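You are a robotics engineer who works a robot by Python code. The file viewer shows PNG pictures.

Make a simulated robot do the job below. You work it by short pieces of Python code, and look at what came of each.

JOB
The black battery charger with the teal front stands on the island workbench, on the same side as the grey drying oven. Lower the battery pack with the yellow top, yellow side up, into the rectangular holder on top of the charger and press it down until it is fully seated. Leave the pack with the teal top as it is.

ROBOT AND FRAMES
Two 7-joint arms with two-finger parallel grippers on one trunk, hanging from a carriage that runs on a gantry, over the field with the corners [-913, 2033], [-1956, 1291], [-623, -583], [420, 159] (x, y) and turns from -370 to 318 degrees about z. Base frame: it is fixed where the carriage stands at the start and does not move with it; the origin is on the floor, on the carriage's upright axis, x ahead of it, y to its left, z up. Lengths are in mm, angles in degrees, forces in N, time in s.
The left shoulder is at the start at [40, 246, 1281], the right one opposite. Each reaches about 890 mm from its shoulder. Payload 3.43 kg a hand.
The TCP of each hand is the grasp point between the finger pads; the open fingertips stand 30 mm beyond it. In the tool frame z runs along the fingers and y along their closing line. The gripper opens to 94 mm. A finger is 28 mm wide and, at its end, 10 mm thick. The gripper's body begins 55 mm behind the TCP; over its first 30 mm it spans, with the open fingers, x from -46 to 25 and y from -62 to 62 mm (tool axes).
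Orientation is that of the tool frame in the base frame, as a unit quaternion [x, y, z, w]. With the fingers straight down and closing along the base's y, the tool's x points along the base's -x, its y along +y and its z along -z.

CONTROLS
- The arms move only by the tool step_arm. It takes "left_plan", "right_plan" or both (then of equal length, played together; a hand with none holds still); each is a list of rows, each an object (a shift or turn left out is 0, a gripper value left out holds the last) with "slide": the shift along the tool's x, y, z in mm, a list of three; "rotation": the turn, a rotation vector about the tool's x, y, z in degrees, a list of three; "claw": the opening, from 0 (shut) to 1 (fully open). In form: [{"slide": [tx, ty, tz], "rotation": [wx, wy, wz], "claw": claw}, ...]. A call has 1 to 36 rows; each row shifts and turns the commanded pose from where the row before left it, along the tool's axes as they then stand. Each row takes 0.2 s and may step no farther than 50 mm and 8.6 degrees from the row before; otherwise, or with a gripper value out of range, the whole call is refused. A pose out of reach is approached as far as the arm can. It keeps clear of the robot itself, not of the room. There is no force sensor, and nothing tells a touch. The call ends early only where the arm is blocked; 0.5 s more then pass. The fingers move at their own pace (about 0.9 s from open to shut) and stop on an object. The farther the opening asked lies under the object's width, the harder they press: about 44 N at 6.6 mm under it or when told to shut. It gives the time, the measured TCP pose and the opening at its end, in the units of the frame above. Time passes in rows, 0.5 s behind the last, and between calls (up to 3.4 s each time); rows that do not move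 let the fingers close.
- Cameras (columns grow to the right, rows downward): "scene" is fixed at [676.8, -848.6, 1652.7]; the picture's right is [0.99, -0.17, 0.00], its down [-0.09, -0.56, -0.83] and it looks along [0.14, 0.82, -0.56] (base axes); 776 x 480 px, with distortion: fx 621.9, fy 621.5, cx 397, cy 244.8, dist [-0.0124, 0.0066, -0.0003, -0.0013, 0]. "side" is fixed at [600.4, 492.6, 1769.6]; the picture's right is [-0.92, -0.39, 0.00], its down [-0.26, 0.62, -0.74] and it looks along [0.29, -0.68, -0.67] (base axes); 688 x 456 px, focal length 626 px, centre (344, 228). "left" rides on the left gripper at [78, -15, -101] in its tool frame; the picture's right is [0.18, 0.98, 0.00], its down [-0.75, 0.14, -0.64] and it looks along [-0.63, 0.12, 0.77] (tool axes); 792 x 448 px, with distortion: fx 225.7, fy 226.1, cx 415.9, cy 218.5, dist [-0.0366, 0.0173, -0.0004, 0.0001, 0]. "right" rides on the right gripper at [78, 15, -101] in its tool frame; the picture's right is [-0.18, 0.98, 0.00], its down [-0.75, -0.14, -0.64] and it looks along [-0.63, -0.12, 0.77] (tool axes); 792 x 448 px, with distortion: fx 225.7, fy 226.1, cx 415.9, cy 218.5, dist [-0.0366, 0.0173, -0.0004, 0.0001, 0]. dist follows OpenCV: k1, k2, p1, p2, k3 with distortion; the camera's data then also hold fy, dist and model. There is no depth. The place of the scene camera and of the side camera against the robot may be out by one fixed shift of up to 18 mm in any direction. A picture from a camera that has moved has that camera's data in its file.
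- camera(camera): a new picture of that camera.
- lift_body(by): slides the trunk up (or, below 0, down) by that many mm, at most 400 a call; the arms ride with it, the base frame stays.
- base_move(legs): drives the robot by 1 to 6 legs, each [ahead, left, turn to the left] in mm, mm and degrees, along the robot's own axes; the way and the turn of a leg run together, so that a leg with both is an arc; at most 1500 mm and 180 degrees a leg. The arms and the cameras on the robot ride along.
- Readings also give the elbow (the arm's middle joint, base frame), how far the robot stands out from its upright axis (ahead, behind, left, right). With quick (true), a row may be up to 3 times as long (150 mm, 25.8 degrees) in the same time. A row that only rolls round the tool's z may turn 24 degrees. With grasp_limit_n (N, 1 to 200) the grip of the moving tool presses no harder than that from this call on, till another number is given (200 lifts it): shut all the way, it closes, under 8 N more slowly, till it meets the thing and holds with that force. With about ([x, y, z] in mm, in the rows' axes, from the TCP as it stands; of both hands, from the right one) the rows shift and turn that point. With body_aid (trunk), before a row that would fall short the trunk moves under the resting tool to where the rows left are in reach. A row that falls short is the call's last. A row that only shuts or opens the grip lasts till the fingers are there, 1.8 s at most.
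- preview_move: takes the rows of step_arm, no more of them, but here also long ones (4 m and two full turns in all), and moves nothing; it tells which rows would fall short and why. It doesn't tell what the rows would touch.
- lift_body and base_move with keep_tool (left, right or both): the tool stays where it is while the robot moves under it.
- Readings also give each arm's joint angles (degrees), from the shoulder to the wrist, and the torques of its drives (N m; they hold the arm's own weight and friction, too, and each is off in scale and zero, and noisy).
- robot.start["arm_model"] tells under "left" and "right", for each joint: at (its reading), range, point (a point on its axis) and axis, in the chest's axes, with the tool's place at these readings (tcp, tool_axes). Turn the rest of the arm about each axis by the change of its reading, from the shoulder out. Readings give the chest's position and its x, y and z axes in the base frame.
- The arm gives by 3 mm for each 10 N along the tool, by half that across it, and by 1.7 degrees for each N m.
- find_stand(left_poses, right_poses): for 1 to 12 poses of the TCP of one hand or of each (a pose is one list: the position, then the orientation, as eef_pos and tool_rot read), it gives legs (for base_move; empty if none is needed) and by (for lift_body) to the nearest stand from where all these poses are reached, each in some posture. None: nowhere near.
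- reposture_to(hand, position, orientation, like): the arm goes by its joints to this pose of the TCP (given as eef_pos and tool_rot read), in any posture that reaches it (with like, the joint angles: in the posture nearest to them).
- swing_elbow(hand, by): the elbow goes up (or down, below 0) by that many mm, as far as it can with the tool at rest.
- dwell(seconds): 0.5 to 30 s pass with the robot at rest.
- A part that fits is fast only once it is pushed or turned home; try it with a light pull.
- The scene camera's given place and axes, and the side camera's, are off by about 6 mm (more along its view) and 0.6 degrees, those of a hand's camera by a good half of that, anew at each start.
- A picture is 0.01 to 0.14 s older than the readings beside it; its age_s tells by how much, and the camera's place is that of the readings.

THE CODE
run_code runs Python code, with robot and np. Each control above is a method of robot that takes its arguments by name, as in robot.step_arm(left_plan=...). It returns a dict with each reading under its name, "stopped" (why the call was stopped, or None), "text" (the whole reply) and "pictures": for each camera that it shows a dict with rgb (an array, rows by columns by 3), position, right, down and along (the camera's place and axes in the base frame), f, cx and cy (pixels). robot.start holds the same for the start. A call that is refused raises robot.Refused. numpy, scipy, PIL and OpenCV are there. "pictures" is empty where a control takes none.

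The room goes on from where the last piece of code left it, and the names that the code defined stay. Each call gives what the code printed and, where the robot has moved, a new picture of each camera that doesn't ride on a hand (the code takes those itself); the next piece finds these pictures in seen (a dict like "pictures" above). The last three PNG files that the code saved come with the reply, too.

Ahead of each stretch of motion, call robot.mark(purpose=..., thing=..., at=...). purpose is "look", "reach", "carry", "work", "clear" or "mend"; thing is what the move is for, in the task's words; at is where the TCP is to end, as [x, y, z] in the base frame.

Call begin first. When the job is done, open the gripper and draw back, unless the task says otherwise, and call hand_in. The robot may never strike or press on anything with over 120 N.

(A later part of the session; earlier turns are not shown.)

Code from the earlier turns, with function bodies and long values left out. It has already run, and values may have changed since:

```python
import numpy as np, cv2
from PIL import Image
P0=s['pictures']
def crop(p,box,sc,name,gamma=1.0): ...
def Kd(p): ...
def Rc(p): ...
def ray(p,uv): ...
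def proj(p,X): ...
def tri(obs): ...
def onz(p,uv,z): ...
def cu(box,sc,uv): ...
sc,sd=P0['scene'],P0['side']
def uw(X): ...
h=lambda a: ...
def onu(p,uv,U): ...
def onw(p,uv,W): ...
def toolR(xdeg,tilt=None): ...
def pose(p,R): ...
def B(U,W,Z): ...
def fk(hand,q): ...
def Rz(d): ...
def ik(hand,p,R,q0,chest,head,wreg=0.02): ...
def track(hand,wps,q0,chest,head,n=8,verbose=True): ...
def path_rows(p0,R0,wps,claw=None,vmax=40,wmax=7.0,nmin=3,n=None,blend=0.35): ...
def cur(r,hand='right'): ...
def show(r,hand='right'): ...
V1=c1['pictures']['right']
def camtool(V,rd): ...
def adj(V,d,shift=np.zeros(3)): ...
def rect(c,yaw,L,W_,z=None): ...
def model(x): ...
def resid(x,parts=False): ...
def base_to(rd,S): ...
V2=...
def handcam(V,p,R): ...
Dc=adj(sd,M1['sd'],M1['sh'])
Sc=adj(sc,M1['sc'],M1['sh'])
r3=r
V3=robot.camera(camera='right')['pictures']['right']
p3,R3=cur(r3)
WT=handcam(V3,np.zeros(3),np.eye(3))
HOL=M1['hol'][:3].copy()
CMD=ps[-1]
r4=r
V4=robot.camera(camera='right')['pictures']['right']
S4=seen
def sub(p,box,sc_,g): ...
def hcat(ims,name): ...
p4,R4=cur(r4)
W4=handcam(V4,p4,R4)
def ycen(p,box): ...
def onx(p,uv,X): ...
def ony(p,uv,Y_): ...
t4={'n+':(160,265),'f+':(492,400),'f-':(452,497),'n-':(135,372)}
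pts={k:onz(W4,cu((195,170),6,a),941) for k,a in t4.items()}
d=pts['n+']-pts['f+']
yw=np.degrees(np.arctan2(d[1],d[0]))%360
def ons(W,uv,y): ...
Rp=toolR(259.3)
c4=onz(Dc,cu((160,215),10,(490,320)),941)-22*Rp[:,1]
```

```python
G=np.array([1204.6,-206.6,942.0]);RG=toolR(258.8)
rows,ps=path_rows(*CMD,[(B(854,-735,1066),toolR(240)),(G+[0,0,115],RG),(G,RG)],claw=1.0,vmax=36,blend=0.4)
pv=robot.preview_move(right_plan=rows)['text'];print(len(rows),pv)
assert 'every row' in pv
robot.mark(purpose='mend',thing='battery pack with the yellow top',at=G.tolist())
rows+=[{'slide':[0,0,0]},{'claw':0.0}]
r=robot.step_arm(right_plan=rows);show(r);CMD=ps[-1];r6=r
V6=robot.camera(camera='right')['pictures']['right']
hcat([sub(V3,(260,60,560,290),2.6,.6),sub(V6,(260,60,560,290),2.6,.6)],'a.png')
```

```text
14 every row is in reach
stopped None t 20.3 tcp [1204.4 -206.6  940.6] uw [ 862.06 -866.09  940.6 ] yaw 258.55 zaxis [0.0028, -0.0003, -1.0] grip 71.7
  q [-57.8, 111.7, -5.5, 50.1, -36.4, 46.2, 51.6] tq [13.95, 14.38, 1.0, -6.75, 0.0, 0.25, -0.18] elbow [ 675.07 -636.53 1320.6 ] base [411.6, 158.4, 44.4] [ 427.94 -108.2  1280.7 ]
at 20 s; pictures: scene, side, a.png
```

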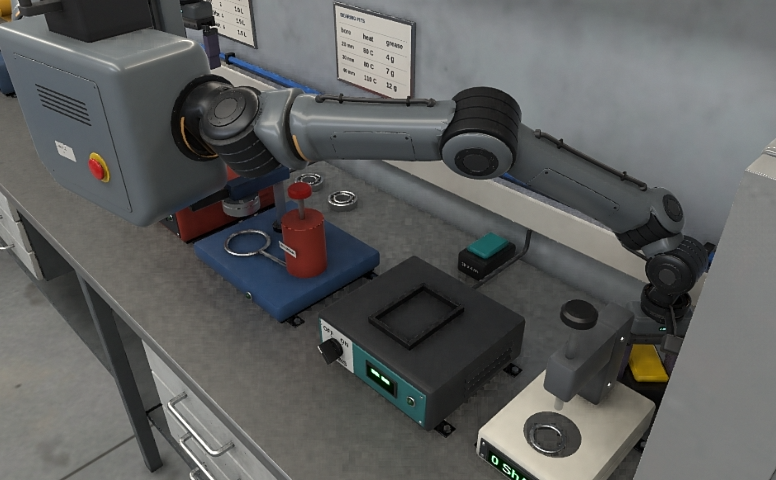

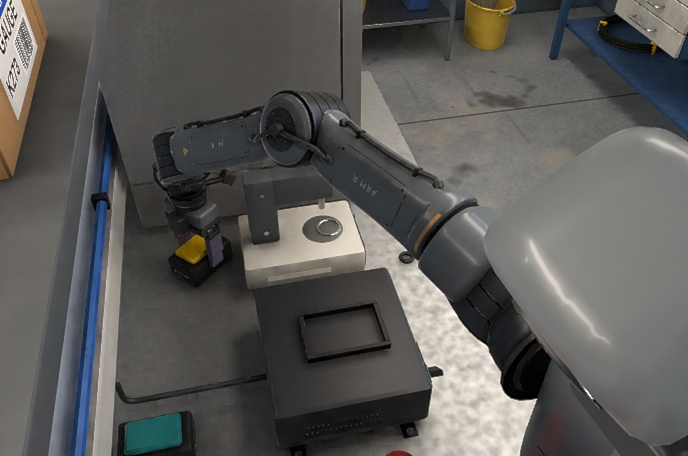

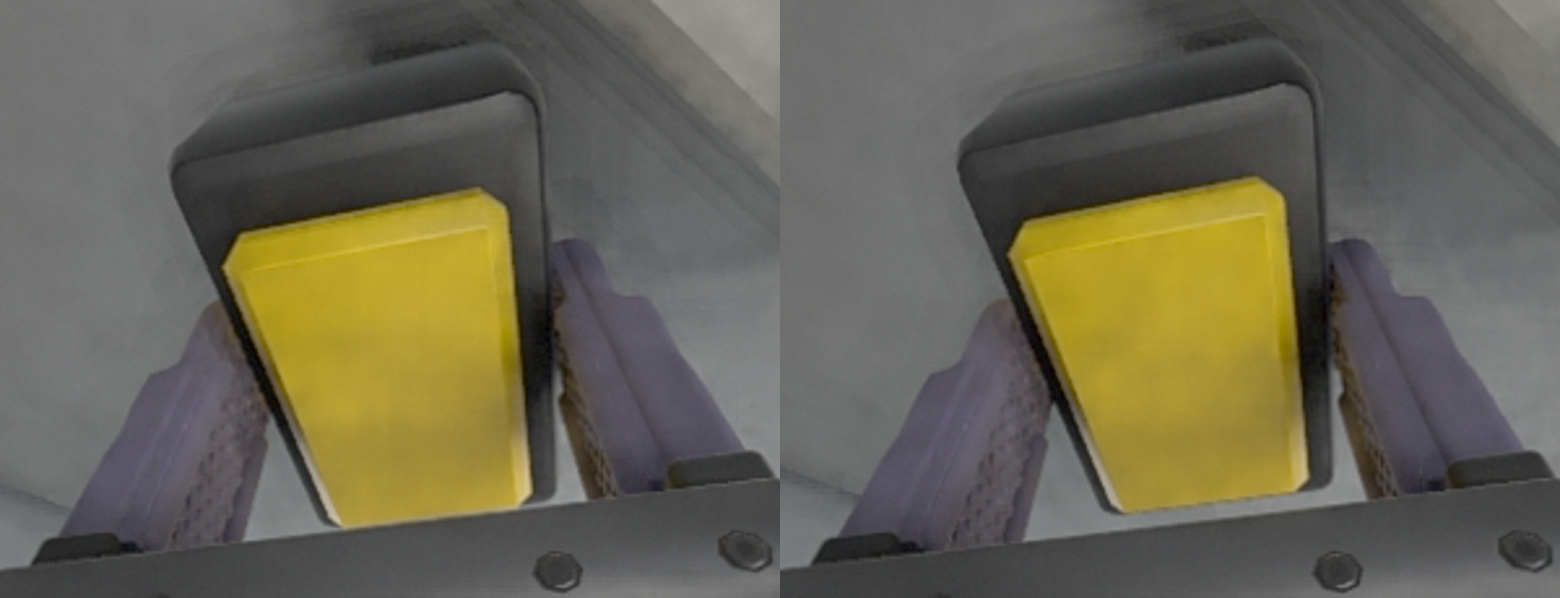

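```python
robot.mark(purpose='carry',thing='battery pack with the yellow top',at=[float(HOL[0]),float(HOL[1]),1036.])
S6=seen
rows=[{'slide':[0,0,-d],'claw':0.0} for d in(2,5,6,3)]
r=robot.step_arm(right_plan=rows);show(r);CMD=(CMD[0]+[0,0,16],CMD[1]);r7=r
V7=robot.camera(camera='right')['pictures']['right']
D7=robot.camera(camera='side')['pictures']['side']
hcat([sub(V6,(260,60,560,290),2.6,.6),sub(V7,(260,60,560,290),2.6,.6)],'a.png')
hcat([sub(S6['side'],(155,205,245,295),8,.5),sub(D7,(155,205,245,295),8,.5)],'b.png')
print(ycen(V6,(330,110,490,270)),ycen(V7,(330,110,490,270)))
```

```text
stopped None t 22.2 tcp [1205.2 -204.9  957.7] uw [ 863.7  -865.17  957.7 ] yaw 258.64 zaxis [0.0028, -0.0003, -1.0] grip 71.6
  q [-53.7, 112.3, -7.8, 50.6, -39.0, 46.7, 49.9] tq [16.21, 18.07, 1.36, -8.01, -0.14, -0.11, -0.16] elbow [ 671.06 -637.   1330.4 ] base [411.6, 158.4, 44.4] [ 427.64 -107.75 1280.7 ]
(array([412.04, 190.32]), np.float64(10723.12)) (array([412.25, 190.16]), np.float64(10722.79))
at 22 s; pictures: scene, side, a.png, b.png
```

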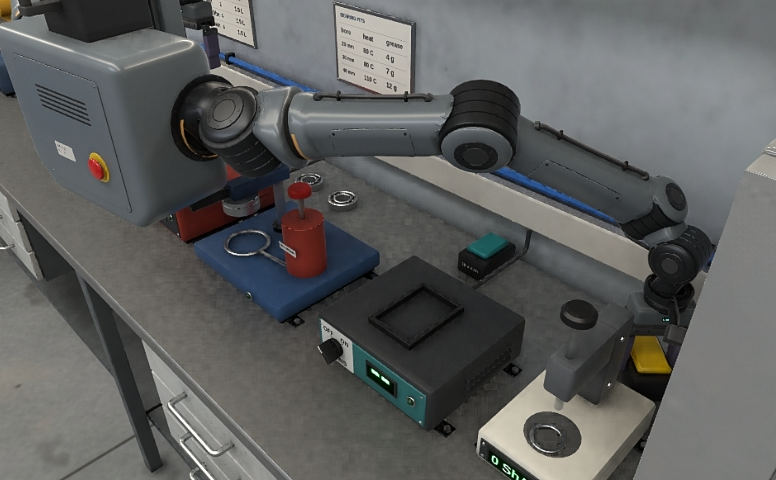

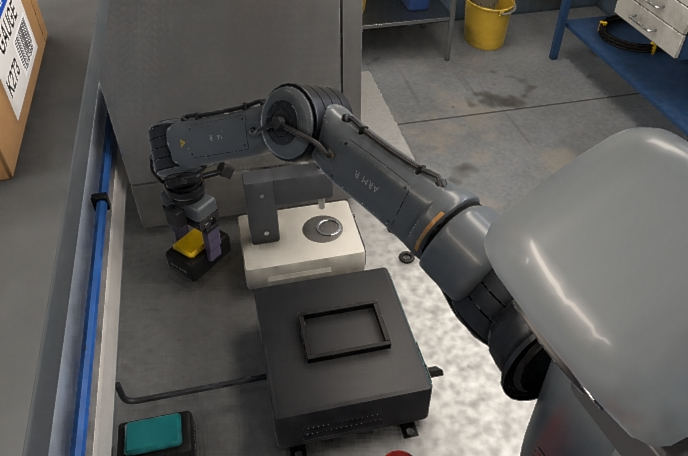

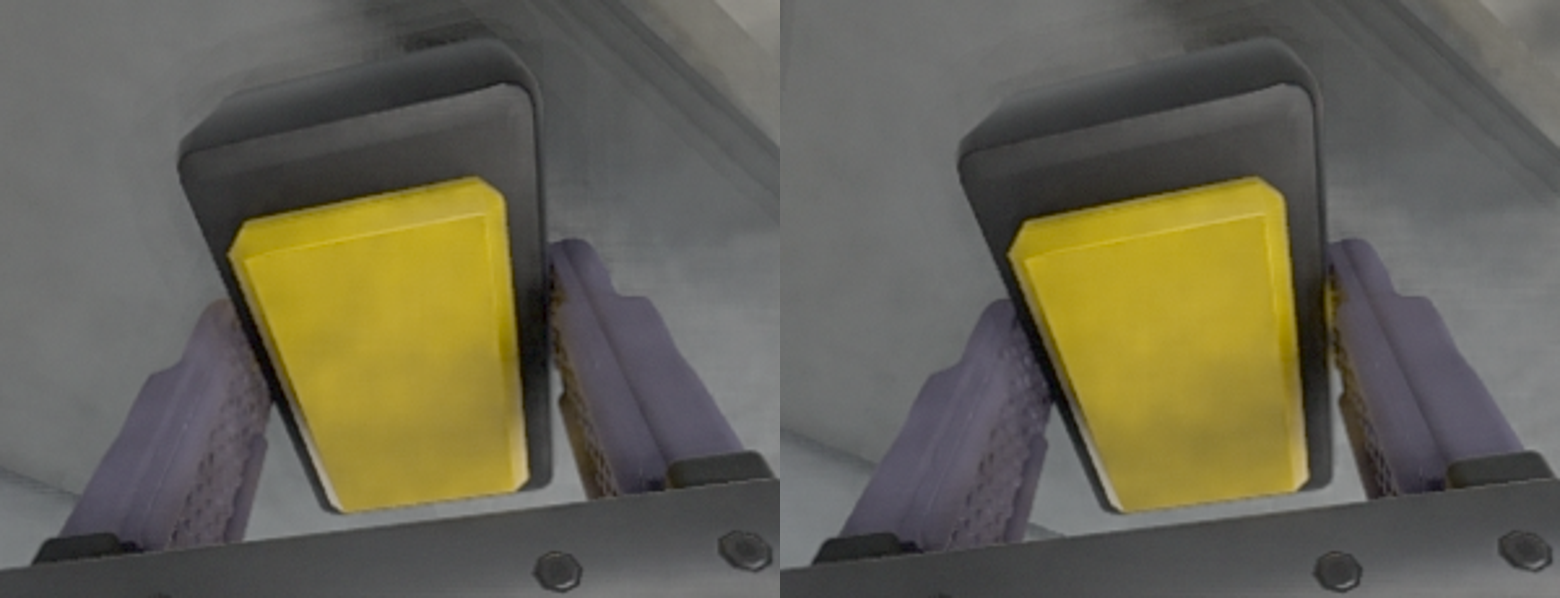

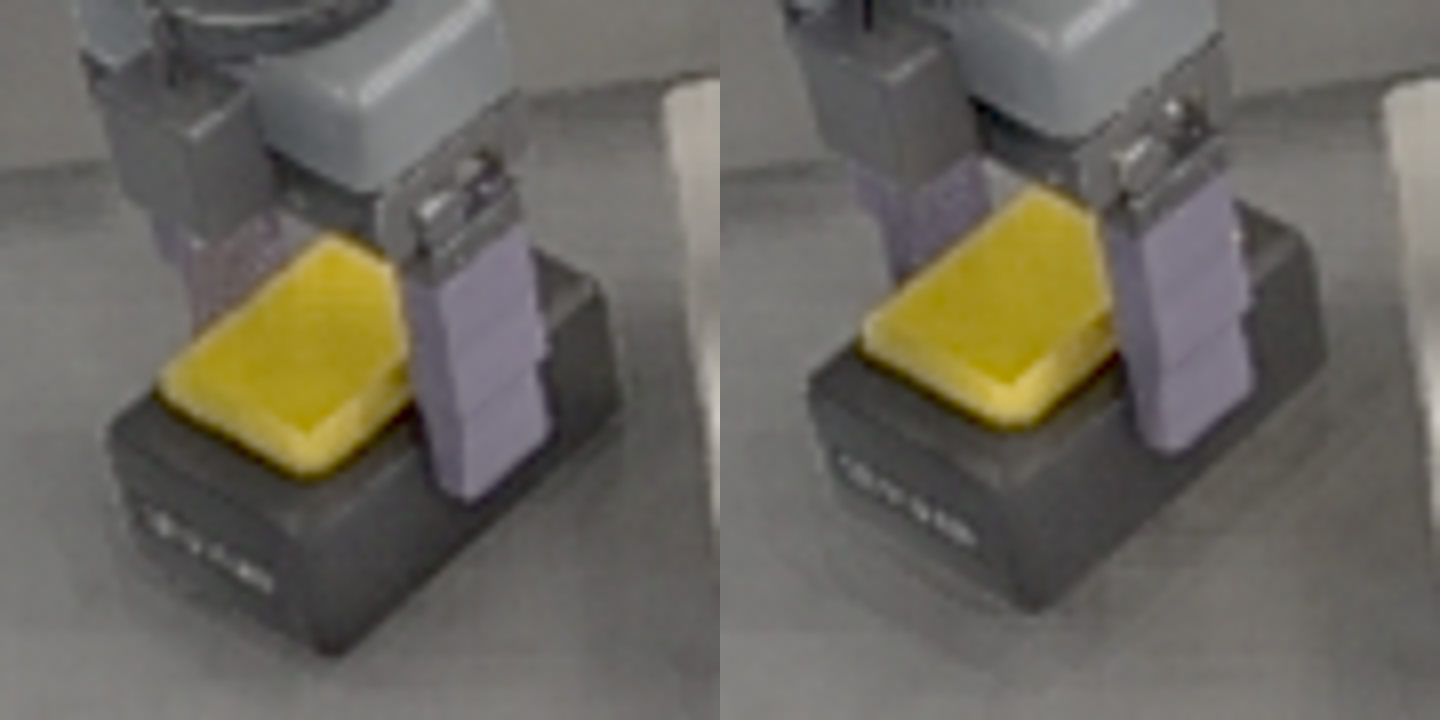

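```python
chest=np.array(r['chest position'])
dS=B(305,-64,0)-chest*[1,1,0]
over=np.array([HOL[0],HOL[1],1068.])
rows,ps=path_rows(*CMD,[(np.array([G[0],G[1],1050.]),RG),(B(856,-735,1072),toolR(240)),(over-dS,toolR(215.5))],claw=0.0,vmax=24,wmax=4.5,blend=0.4)
pv=robot.preview_move(right_plan=rows)['text'];print(len(rows),pv)
assert 'every row' in pv
r=robot.step_arm(right_plan=rows);show(r);CMD=ps[-1];r8=r
V8=robot.camera(camera='right')['pictures']['right'];y8=ycen(V8,(330,110,490,270));print(y8)
if r['stopped'] is None and r['right_grip_width']>68 and abs(y8[1]-10722)<400:
    r=robot.base_move(legs=base_to(r,B(305,-64,0)));show(r);r9=r
    V9=robot.camera(camera='right')['pictures']['right'];print(ycen(V9,(330,110,490,270)))
    Image.fromarray(V9['rgb']).resize((1584,896),Image.BICUBIC).save('r.png')
Image.fromarray(V8['rgb']).save('a.png')
```

```text
18 every row is in reach
stopped None t 26.8 tcp [ 976.3  -52.4 1066.9] uw [ 765.45 -608.26 1066.9 ] yaw 215.38 zaxis [-0.0006, 0.0019, -1.0] grip 71.6
  q [28.4, 122.3, -42.7, 124.0, -65.6, 17.7, 117.5] tq [7.93, 18.29, 5.95, -2.93, -0.01, -0.12, -0.13] elbow [ 493.64 -647.21 1432.7 ] base [411.6, 158.4, 44.4] [ 428.62 -108.44 1279.7 ]
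(array([411.08, 189.77]), np.float64(10907.2))
stopped None t 28.5 tcp [ 850.4  -86.3 1067.5] uw [ 643.19 -562.97 1067.5 ] yaw 215.38 zaxis [-0.0006, 0.0019, -1.0] grip 71.6
  q [28.4, 122.3, -42.7, 124.0, -65.6, 17.7, 117.5] tq [7.01, 17.94, 6.14, -3.13, -0.21, 0.19, -0.2] elbow [ 374.75 -605.29 1433.6 ] base [285.3, 122.9, 44.4] [ 305.04  -64.66 1279.3 ]
(array([410.91, 189.79]), np.float64(10931.130000000001))
at 28 s; pictures: scene, side, r.png, a.png
```

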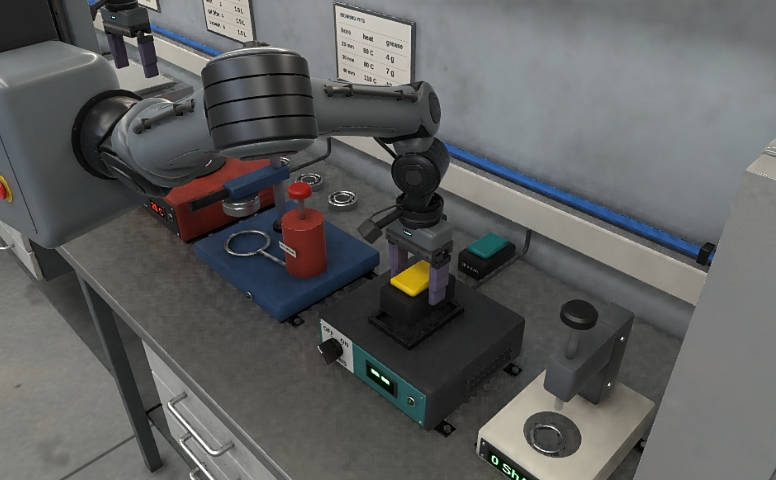

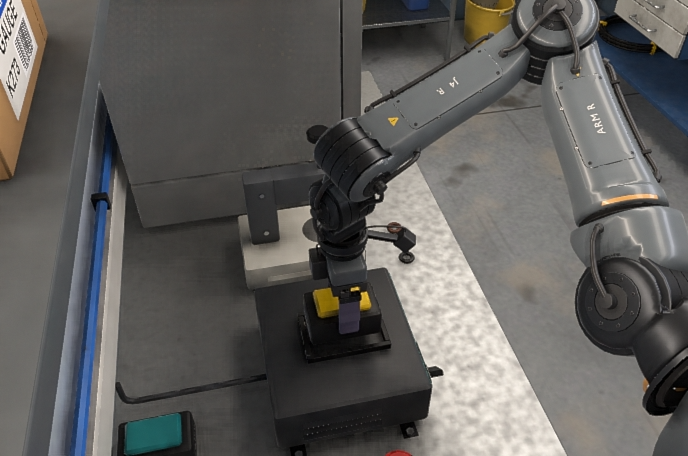

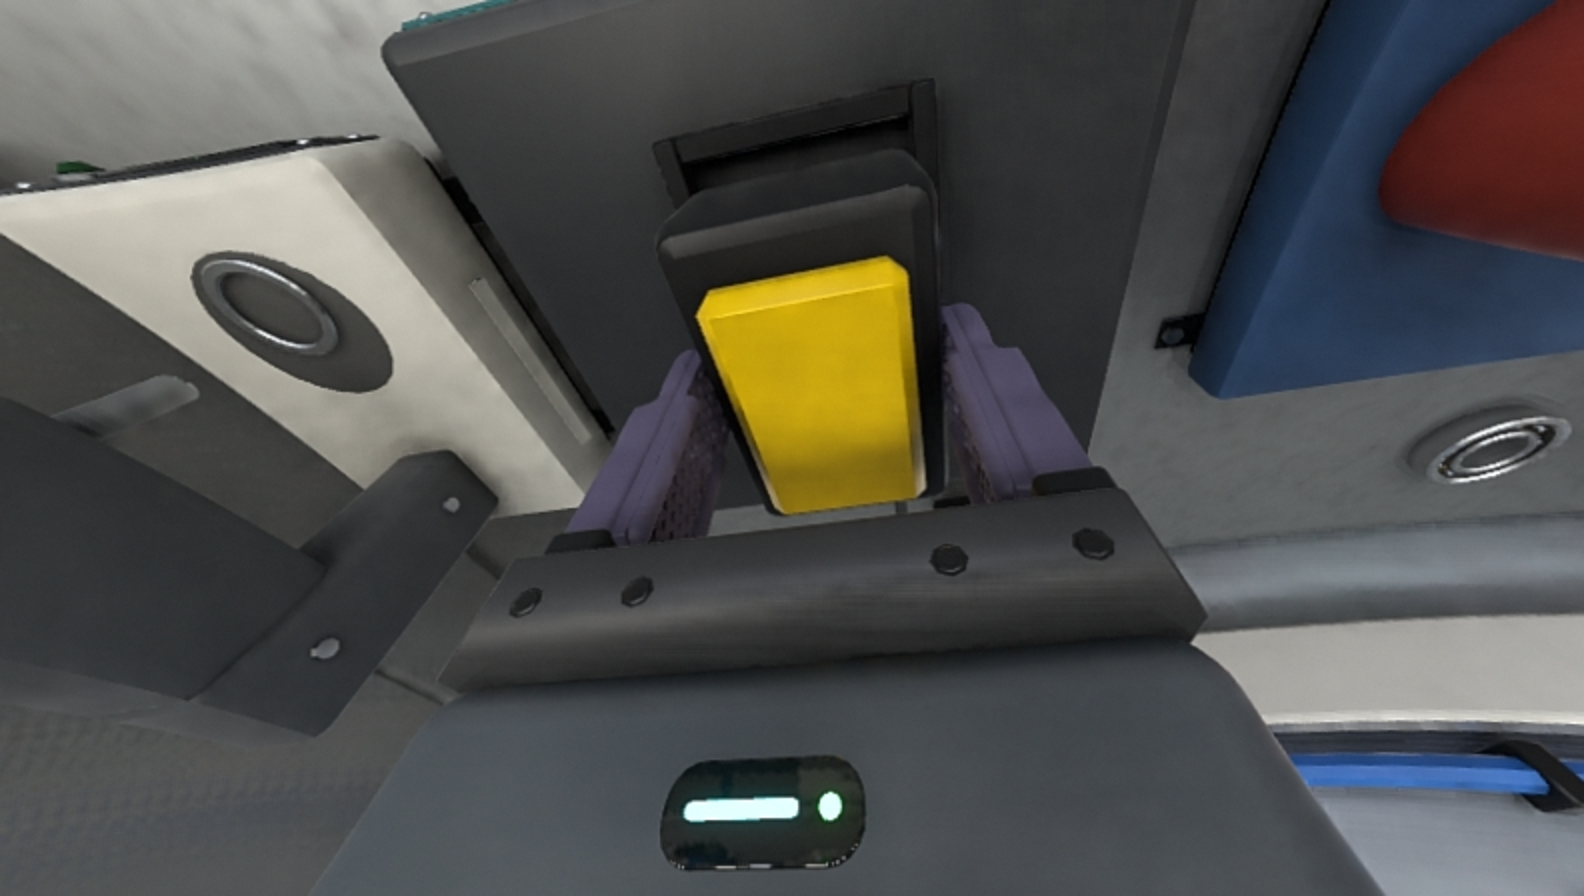

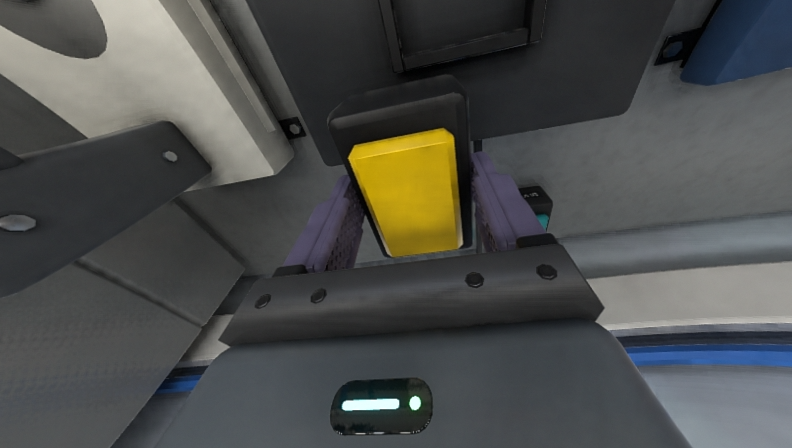

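```python
S9=seen
crop(V9,(315,30,485,170),8,'a.png',0.5)
crop(V9,(360,200,490,270),8,'c.png',0.5)
hcat([sub(S9['scene'],(360,250,475,360),7,.45),sub(S9['side'],(290,265,400,375),7,.45)],'b.png')
```

```text
at 28 s; pictures: a.png, c.png, b.png
```

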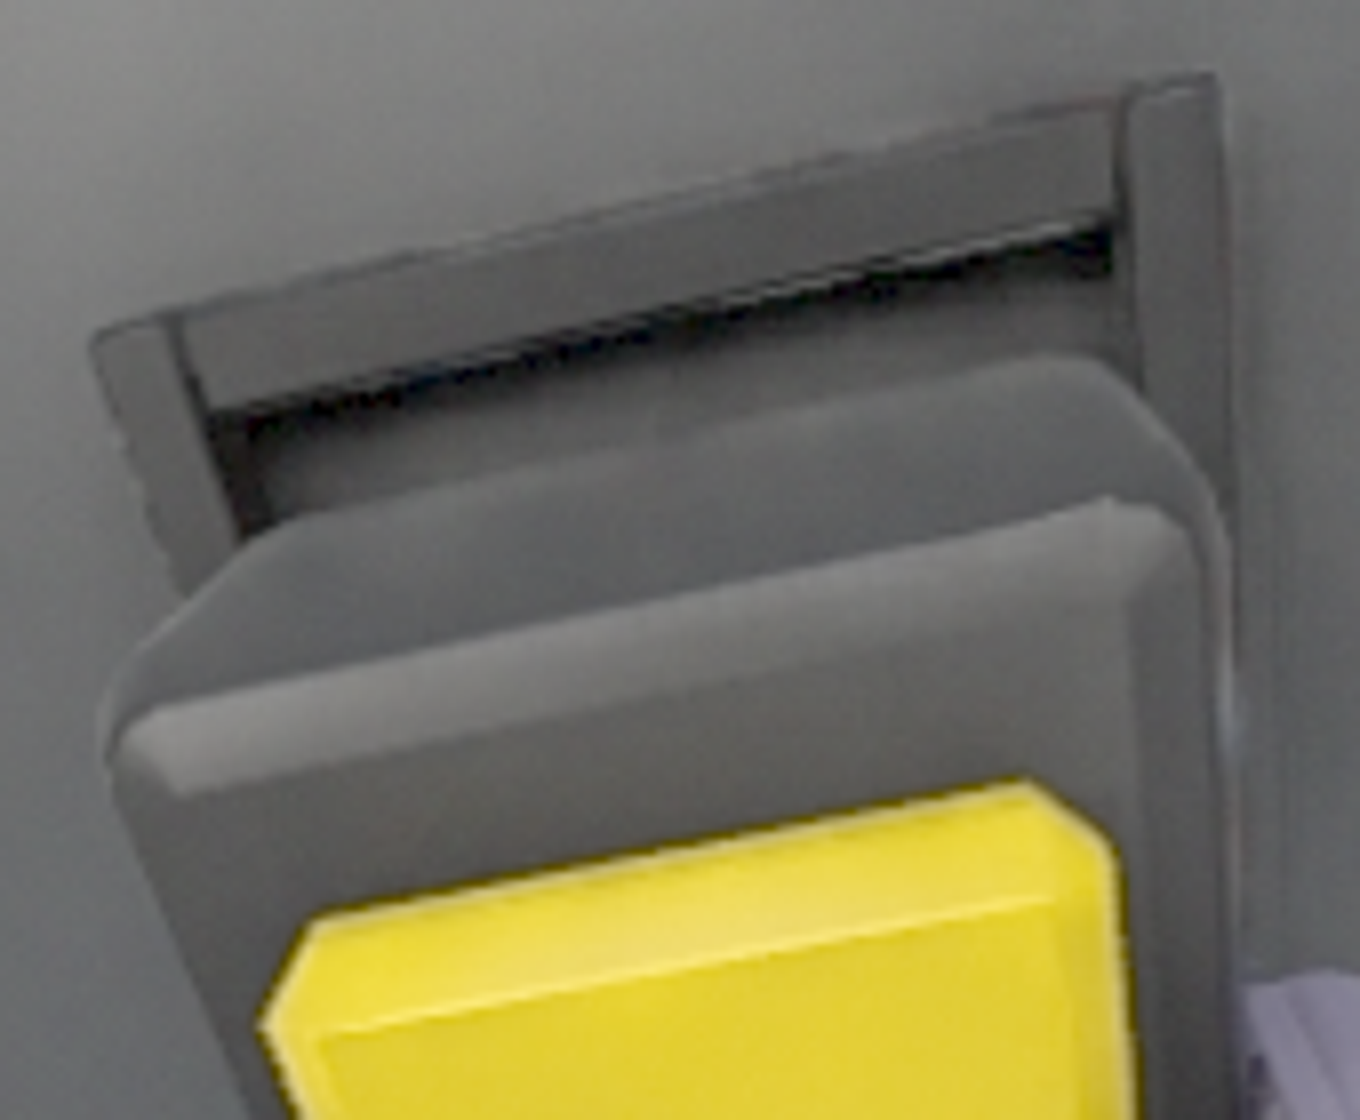

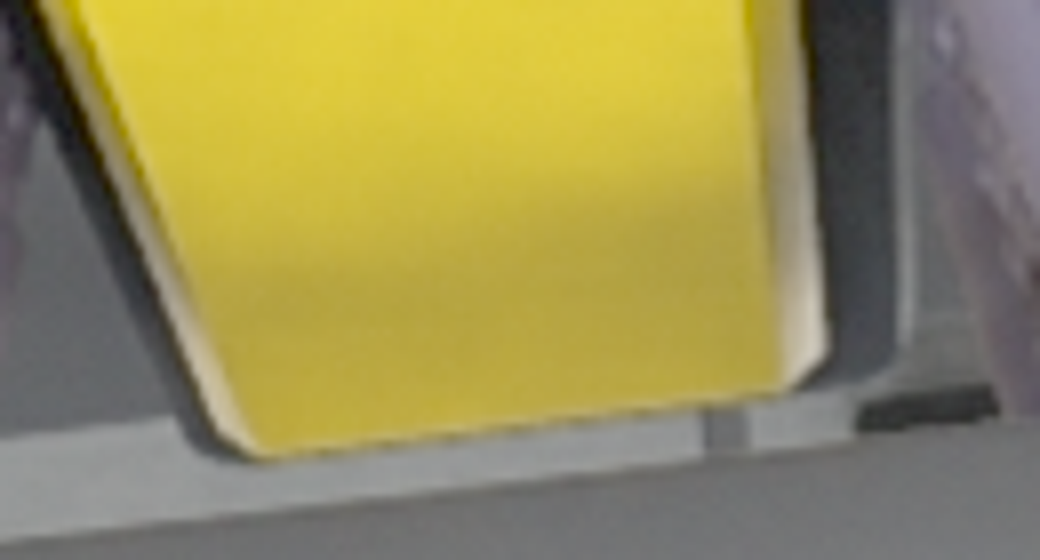

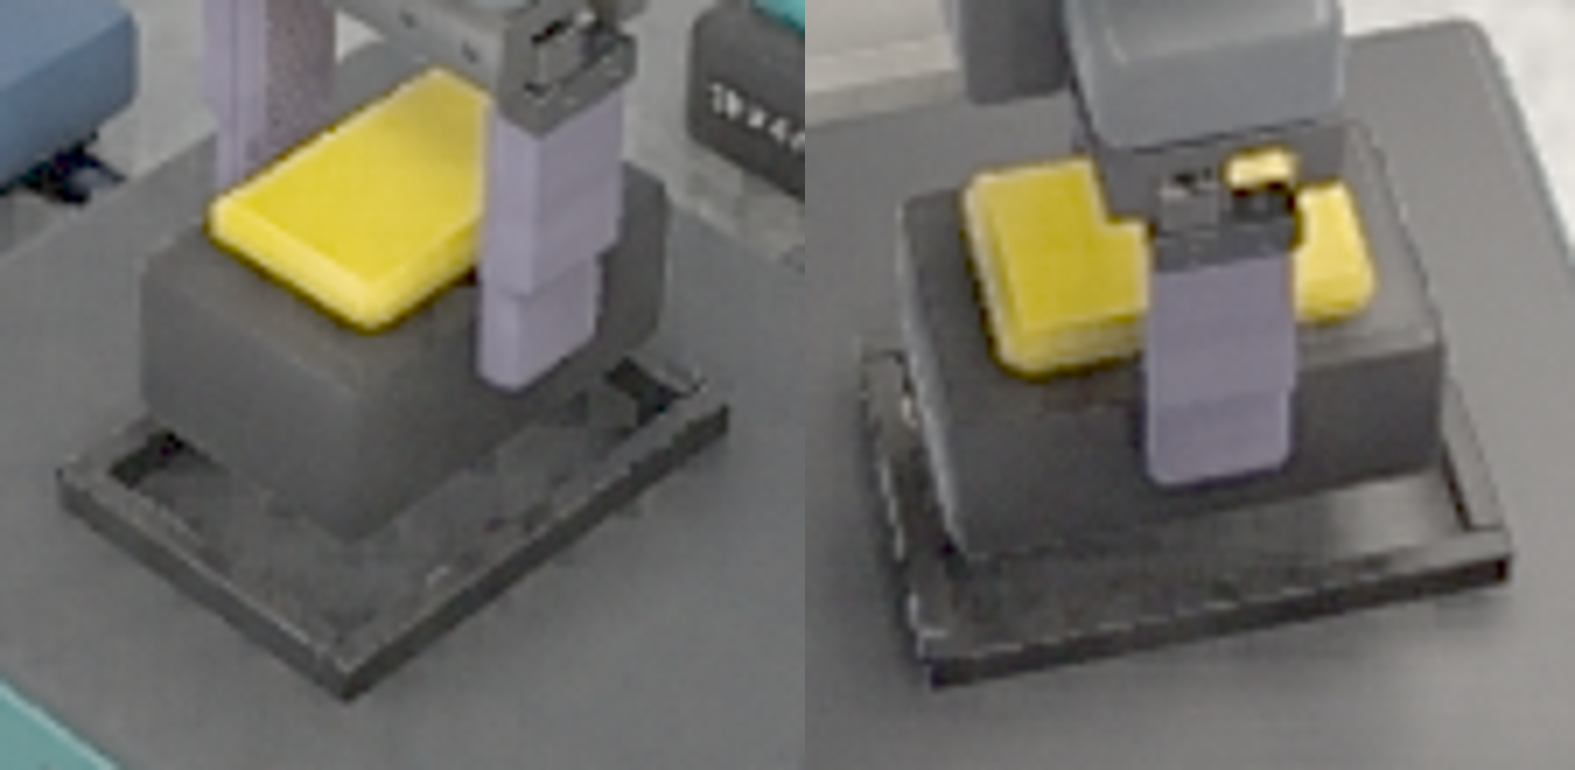

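```python
p9,R9=cur(r9);b9=(315,30)
for zr in(75.5,77.5,79.5):
    pts={k:onz(WT,cu(b9,8,a),zr)[:2] for k,a in dict(oC=(88,338),oD=(1218,72),iC=(208,413),iD=(1124,207)).items()}
    d=pts['oD']-pts['oC'];print(zr,pts,'w',np.linalg.norm(d),np.linalg.norm(pts['iD']-pts['iC']),'ang',np.degrees(np.arctan2(d[0],d[1])),'centre',(pts['iC']+pts['iD'])/2-[58.05,0],(pts['oC']+pts['oD'])/2-[65.5,0])
for zt in(-2,0,2):
    a=[onz(WT,cu(b9,8,q),zt)[:2] for q in[(318,1037),(1052,898)]]+[onz(WT,cu((360,200),8,q),zt)[:2] for q in[(782,385),(255,450)]]
    print(zt,a,np.mean(a,0),'ang',np.degrees(np.arctan2(*(a[1]-a[0]))),np.degrees(np.arctan2(*((a[0]+a[1]-a[2]-a[3])[::-1]))))
print('bottom near edge',[onz(WT,cu(b9,8,q),51)[:2] for q in[(320,515),(1030,357)]])
# fixed cameras: cap corners vs holder
for nm,C,bb,pp in(('scene',Sc,(360,250),{'n+':(218,203),'n-':(372,283),'f+':(437,72)}),('side',Dc,(290,265),{'f+':(1025-805,332),'f-':(985-805,178),'n+':(1352-805,280)})):
    print(nm,{k:toolR(215.55).T@(onz(C,cu(bb,7,a),p9[2])-HOL) for k,a in pp.items()})
X,e=tri([(Sc,cu((360,250),7,(218,203))),(Dc,cu((290,265),7,(1352-805,280)))]);print(toolR(215.55).T@(X-HOL),e)
X,e=tri([(Sc,cu((360,250),7,(437,72))),(Dc,cu((290,265),7,(1025-805,332)))]);print(toolR(215.55).T@(X-HOL),e)
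print('holder in tool by readings',R9.T@(HOL-p9))
```

```text
75.5 {'oC': array([ 66.41, -46.26]), 'oD': array([66.34, 45.35]), 'iC': array([ 59.47, -38.68]), 'iD': array([59.24, 37.68])} w 91.61156422200233 76.35596367257659 ang -0.046954196488297 centre [ 1.3 -0.5] [ 0.88 -0.45]
77.5 {'oC': array([ 66.32, -46.98]), 'oD': array([66.24, 45.69]), 'iC': array([ 59.29, -39.31]), 'iD': array([59.06, 37.93])} w 92.670323953787 77.23841361549246 ang -0.04695419648830422 centre [ 1.12 -0.69] [ 0.78 -0.64]
79.5 {'oC': array([ 66.22, -47.7 ]), 'oD': array([66.14, 46.03]), 'iC': array([ 59.11, -39.94]), 'iD': array([58.87, 38.18])} w 93.7290836855717 78.12086355840832 ang -0.0469541964882939 centre [ 0.94 -0.88] [ 0.68 -0.83]
-2 [array([ 36.04, -20.17]), array([36.26, 21.63]), array([-31.57,  21.64]), array([-31.39, -20.47])] [2.34 0.66] ang 0.3024070396873712 0.1183910082906109
0 [array([ 35.23, -20.93]), array([35.45, 21.75]), array([-33.8 ,  21.76]), array([-33.62, -21.23])] [0.82 0.34] ang 0.30240703968737775 0.11839100829061473
2 [array([ 34.41, -21.68]), array([34.64, 21.87]), array([-36.03,  21.88]), array([-35.84, -21.99])] [-0.7   0.02] ang 0.30240703968738397 0.11839100829061264
bottom near edge [array([ 53.84, -25.36]), array([53.96, 27.38])]
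scene {'n+': array([ 38.2 ,  21.45, -77.46]), 'n-': array([ 34.68, -22.3 , -77.46]), 'f+': array([-32.95,  21.16, -77.46])}
side {'f+': array([-38.42,  24.89, -77.46]), 'f-': array([-38.57, -19.46, -77.46]), 'n+': array([ 31.78,  26.31, -77.46])}
[ 33.58  24.34 -73.93] [1.3, 1.3]
[-37.19  23.5  -74.66] [1.2, 1.2]
holder in tool by readings [ 0.33 -1.14 77.45]
at 28 s; pictures: none, as the robot has not moved
```

```python
robot.mark(purpose='carry',thing='battery pack with the yellow top',at=[float(HOL[0]),float(HOL[1]),1035.5])
dz=[4,8,8,6,4,2];dx=[.45,.45,0,0,0,0];dy=[-.55,-.55,0,0,0,0]
rows=[{'slide':[a,b,c],'claw':0.0} for a,b,c in zip(dx,dy,dz)]
r=robot.step_arm(right_plan=rows);show(r);r10=r;ZC=p9[2]-sum(dz);print('expected z',ZC)
V10=robot.camera(camera='right')['pictures']['right'];print(ycen(V10,(330,110,490,270)))
S10={c:robot.camera(camera=c)['pictures'][c] for c in('scene','side')}
hcat([sub(V9,(300,40,520,270),3.5,.5),sub(V10,(300,40,520,270),3.5,.5)],'a.png')
hcat([sub(S10['scene'],(360,250,475,360),7,.45),sub(S10['side'],(290,265,400,375),7,.45)],'b.png')
```

```text
stopped None t 30.0 tcp [ 849.9  -88.7 1040.9] uw [ 641.39 -564.63 1040.9 ] yaw 215.38 zaxis [0.0044, -0.0007, -1.0] grip 71.9
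  q [27.7, 120.0, -45.9, 123.7, -63.2, 14.0, 117.6] tq [2.66, 13.58, 4.01, -1.21, -0.42, -0.57, -0.21] elbow [ 377.52 -611.06 1425.9 ] base [285.0, 122.9, 44.4] [ 304.89  -65.04 1279.6 ]
expected z 1035.5
(array([410.93, 189.9 ]), np.float64(10970.02))
at 30 s; pictures: scene, side, a.png, b.png
```

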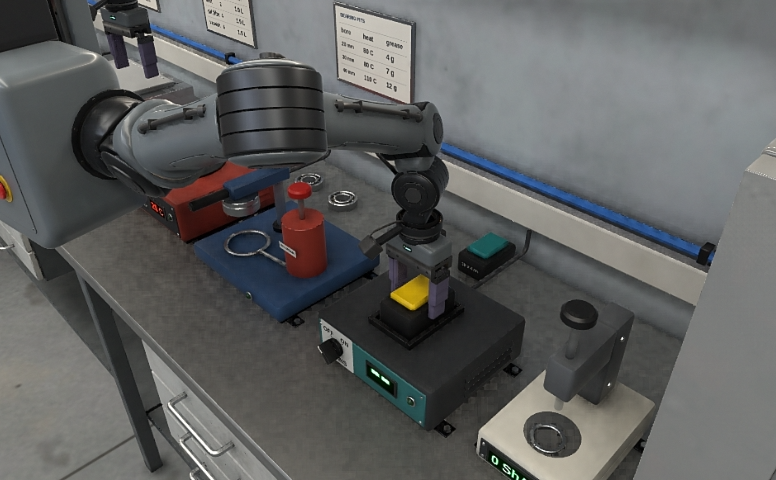

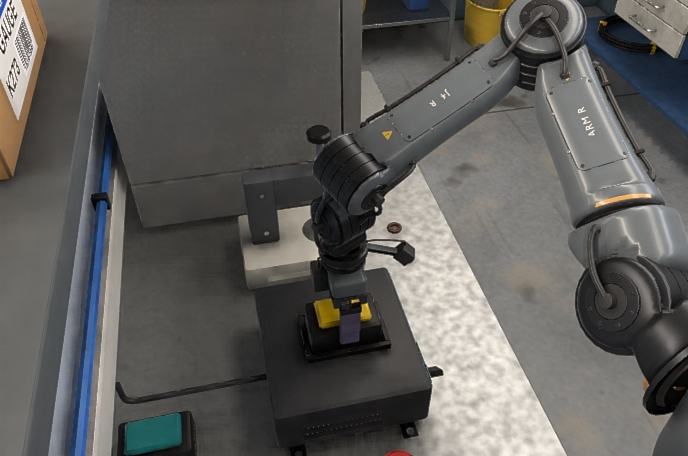

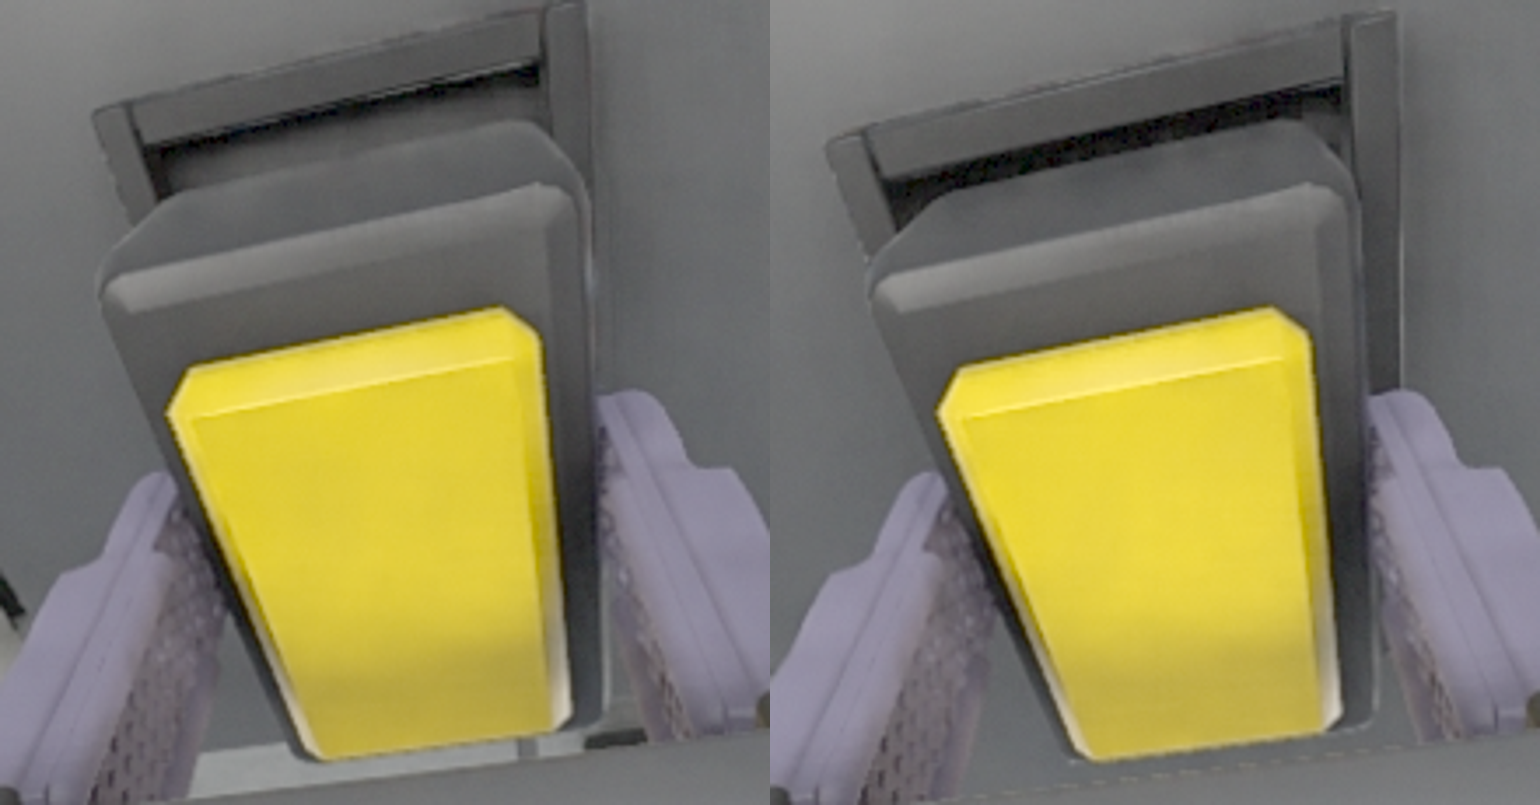

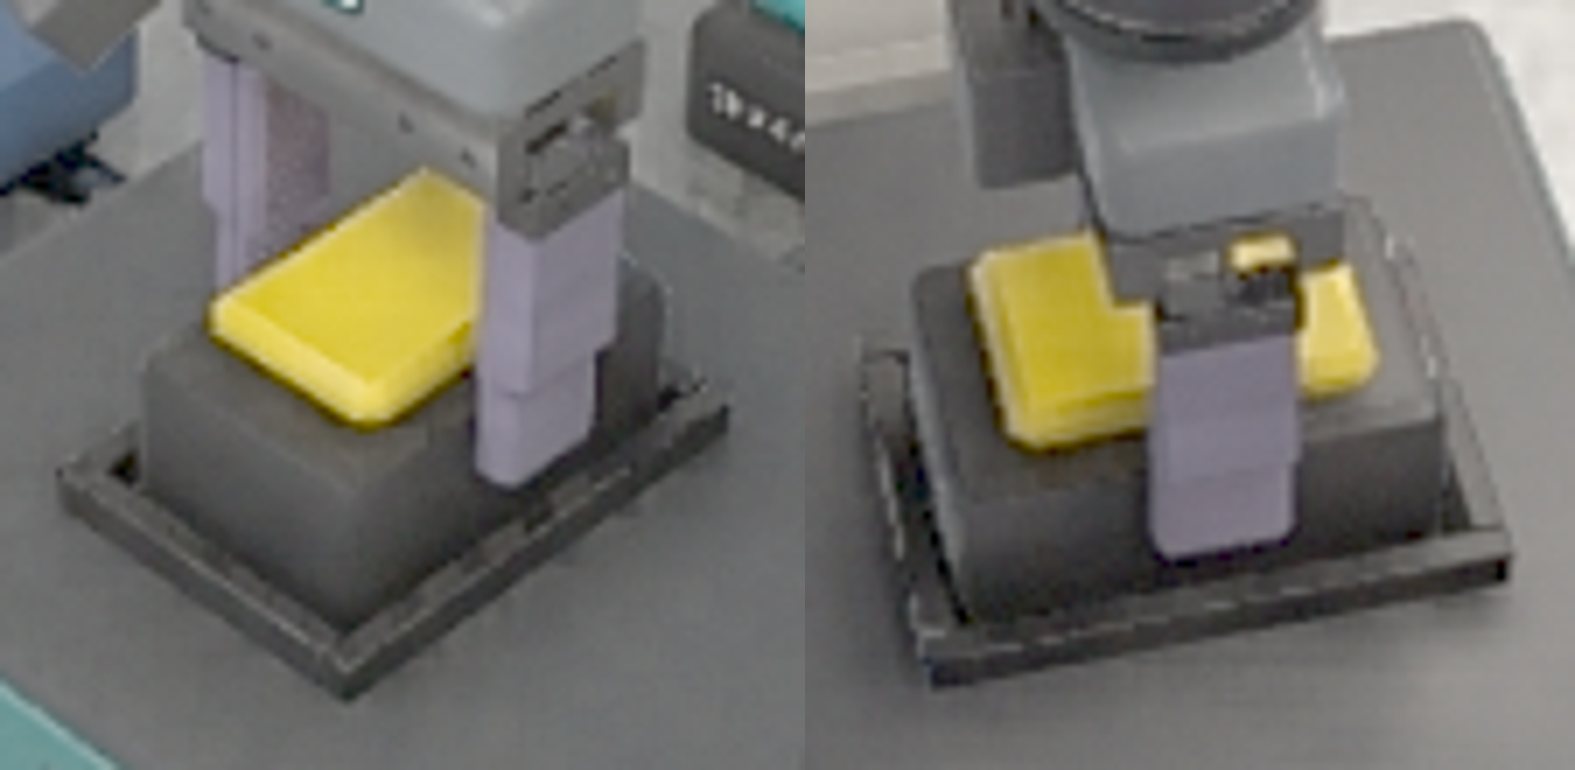

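```python
robot.mark(purpose='work',thing='battery pack with the yellow top',at=[850.,-88.5,1035.5])
dz=[2,3,3,1]
r=robot.step_arm(right_plan=[{'slide':[0,0,c],'claw':0.0} for c in dz]);show(r);r11=r;ZC-=sum(dz);print('commanded z',ZC)
V11=robot.camera(camera='right')['pictures']['right'];print(ycen(V11,(330,110,490,270)))
S11={c:robot.camera(camera=c)['pictures'][c] for c in('scene','side')}
hcat([sub(V10,(300,40,520,270),3.5,.5),sub(V11,(300,40,520,270),3.5,.5)],'a.png')
hcat([sub(S11['scene'],(360,250,475,360),7,.45),sub(S11['side'],(290,265,400,375),7,.45)],'b.png')
for S_ in(S9,S10,S11):print(ycen(S_['scene'],(385,255,435,315)),ycen(S_['side'],(308,280,378,335)))
```

```text
stopped None t 30.9 tcp [ 850.7  -88.7 1041. ] uw [ 642.05 -565.1  1041.  ] yaw 215.53 zaxis [0.0038, 0.0012, -1.0] grip 71.7
  q [27.7, 119.9, -45.9, 123.7, -63.2, 13.9, 117.5] tq [-1.49, 8.88, -0.27, -2.28, 0.52, -2.26, -0.13] elbow [ 379.01 -610.52 1424.6 ] base [284.9, 122.9, 44.4] [ 303.5   -66.14 1279.2 ]
commanded z 1026.5
(array([410.95, 189.93]), np.float64(10988.39))
(array([412.43, 278.55]), np.float64(912.5099999999999)) (array([336.45, 300.84]), np.float64(770.6899999999999))
(array([412.09, 292.79]), np.float64(889.8)) (array([336.31, 312.27]), np.float64(731.64))
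(array([412.48, 292.77]), np.float64(890.0999999999999)) (array([336.24, 312.23]), np.float64(742.66))
at 31 s; pictures: scene, side, a.png, b.png
```

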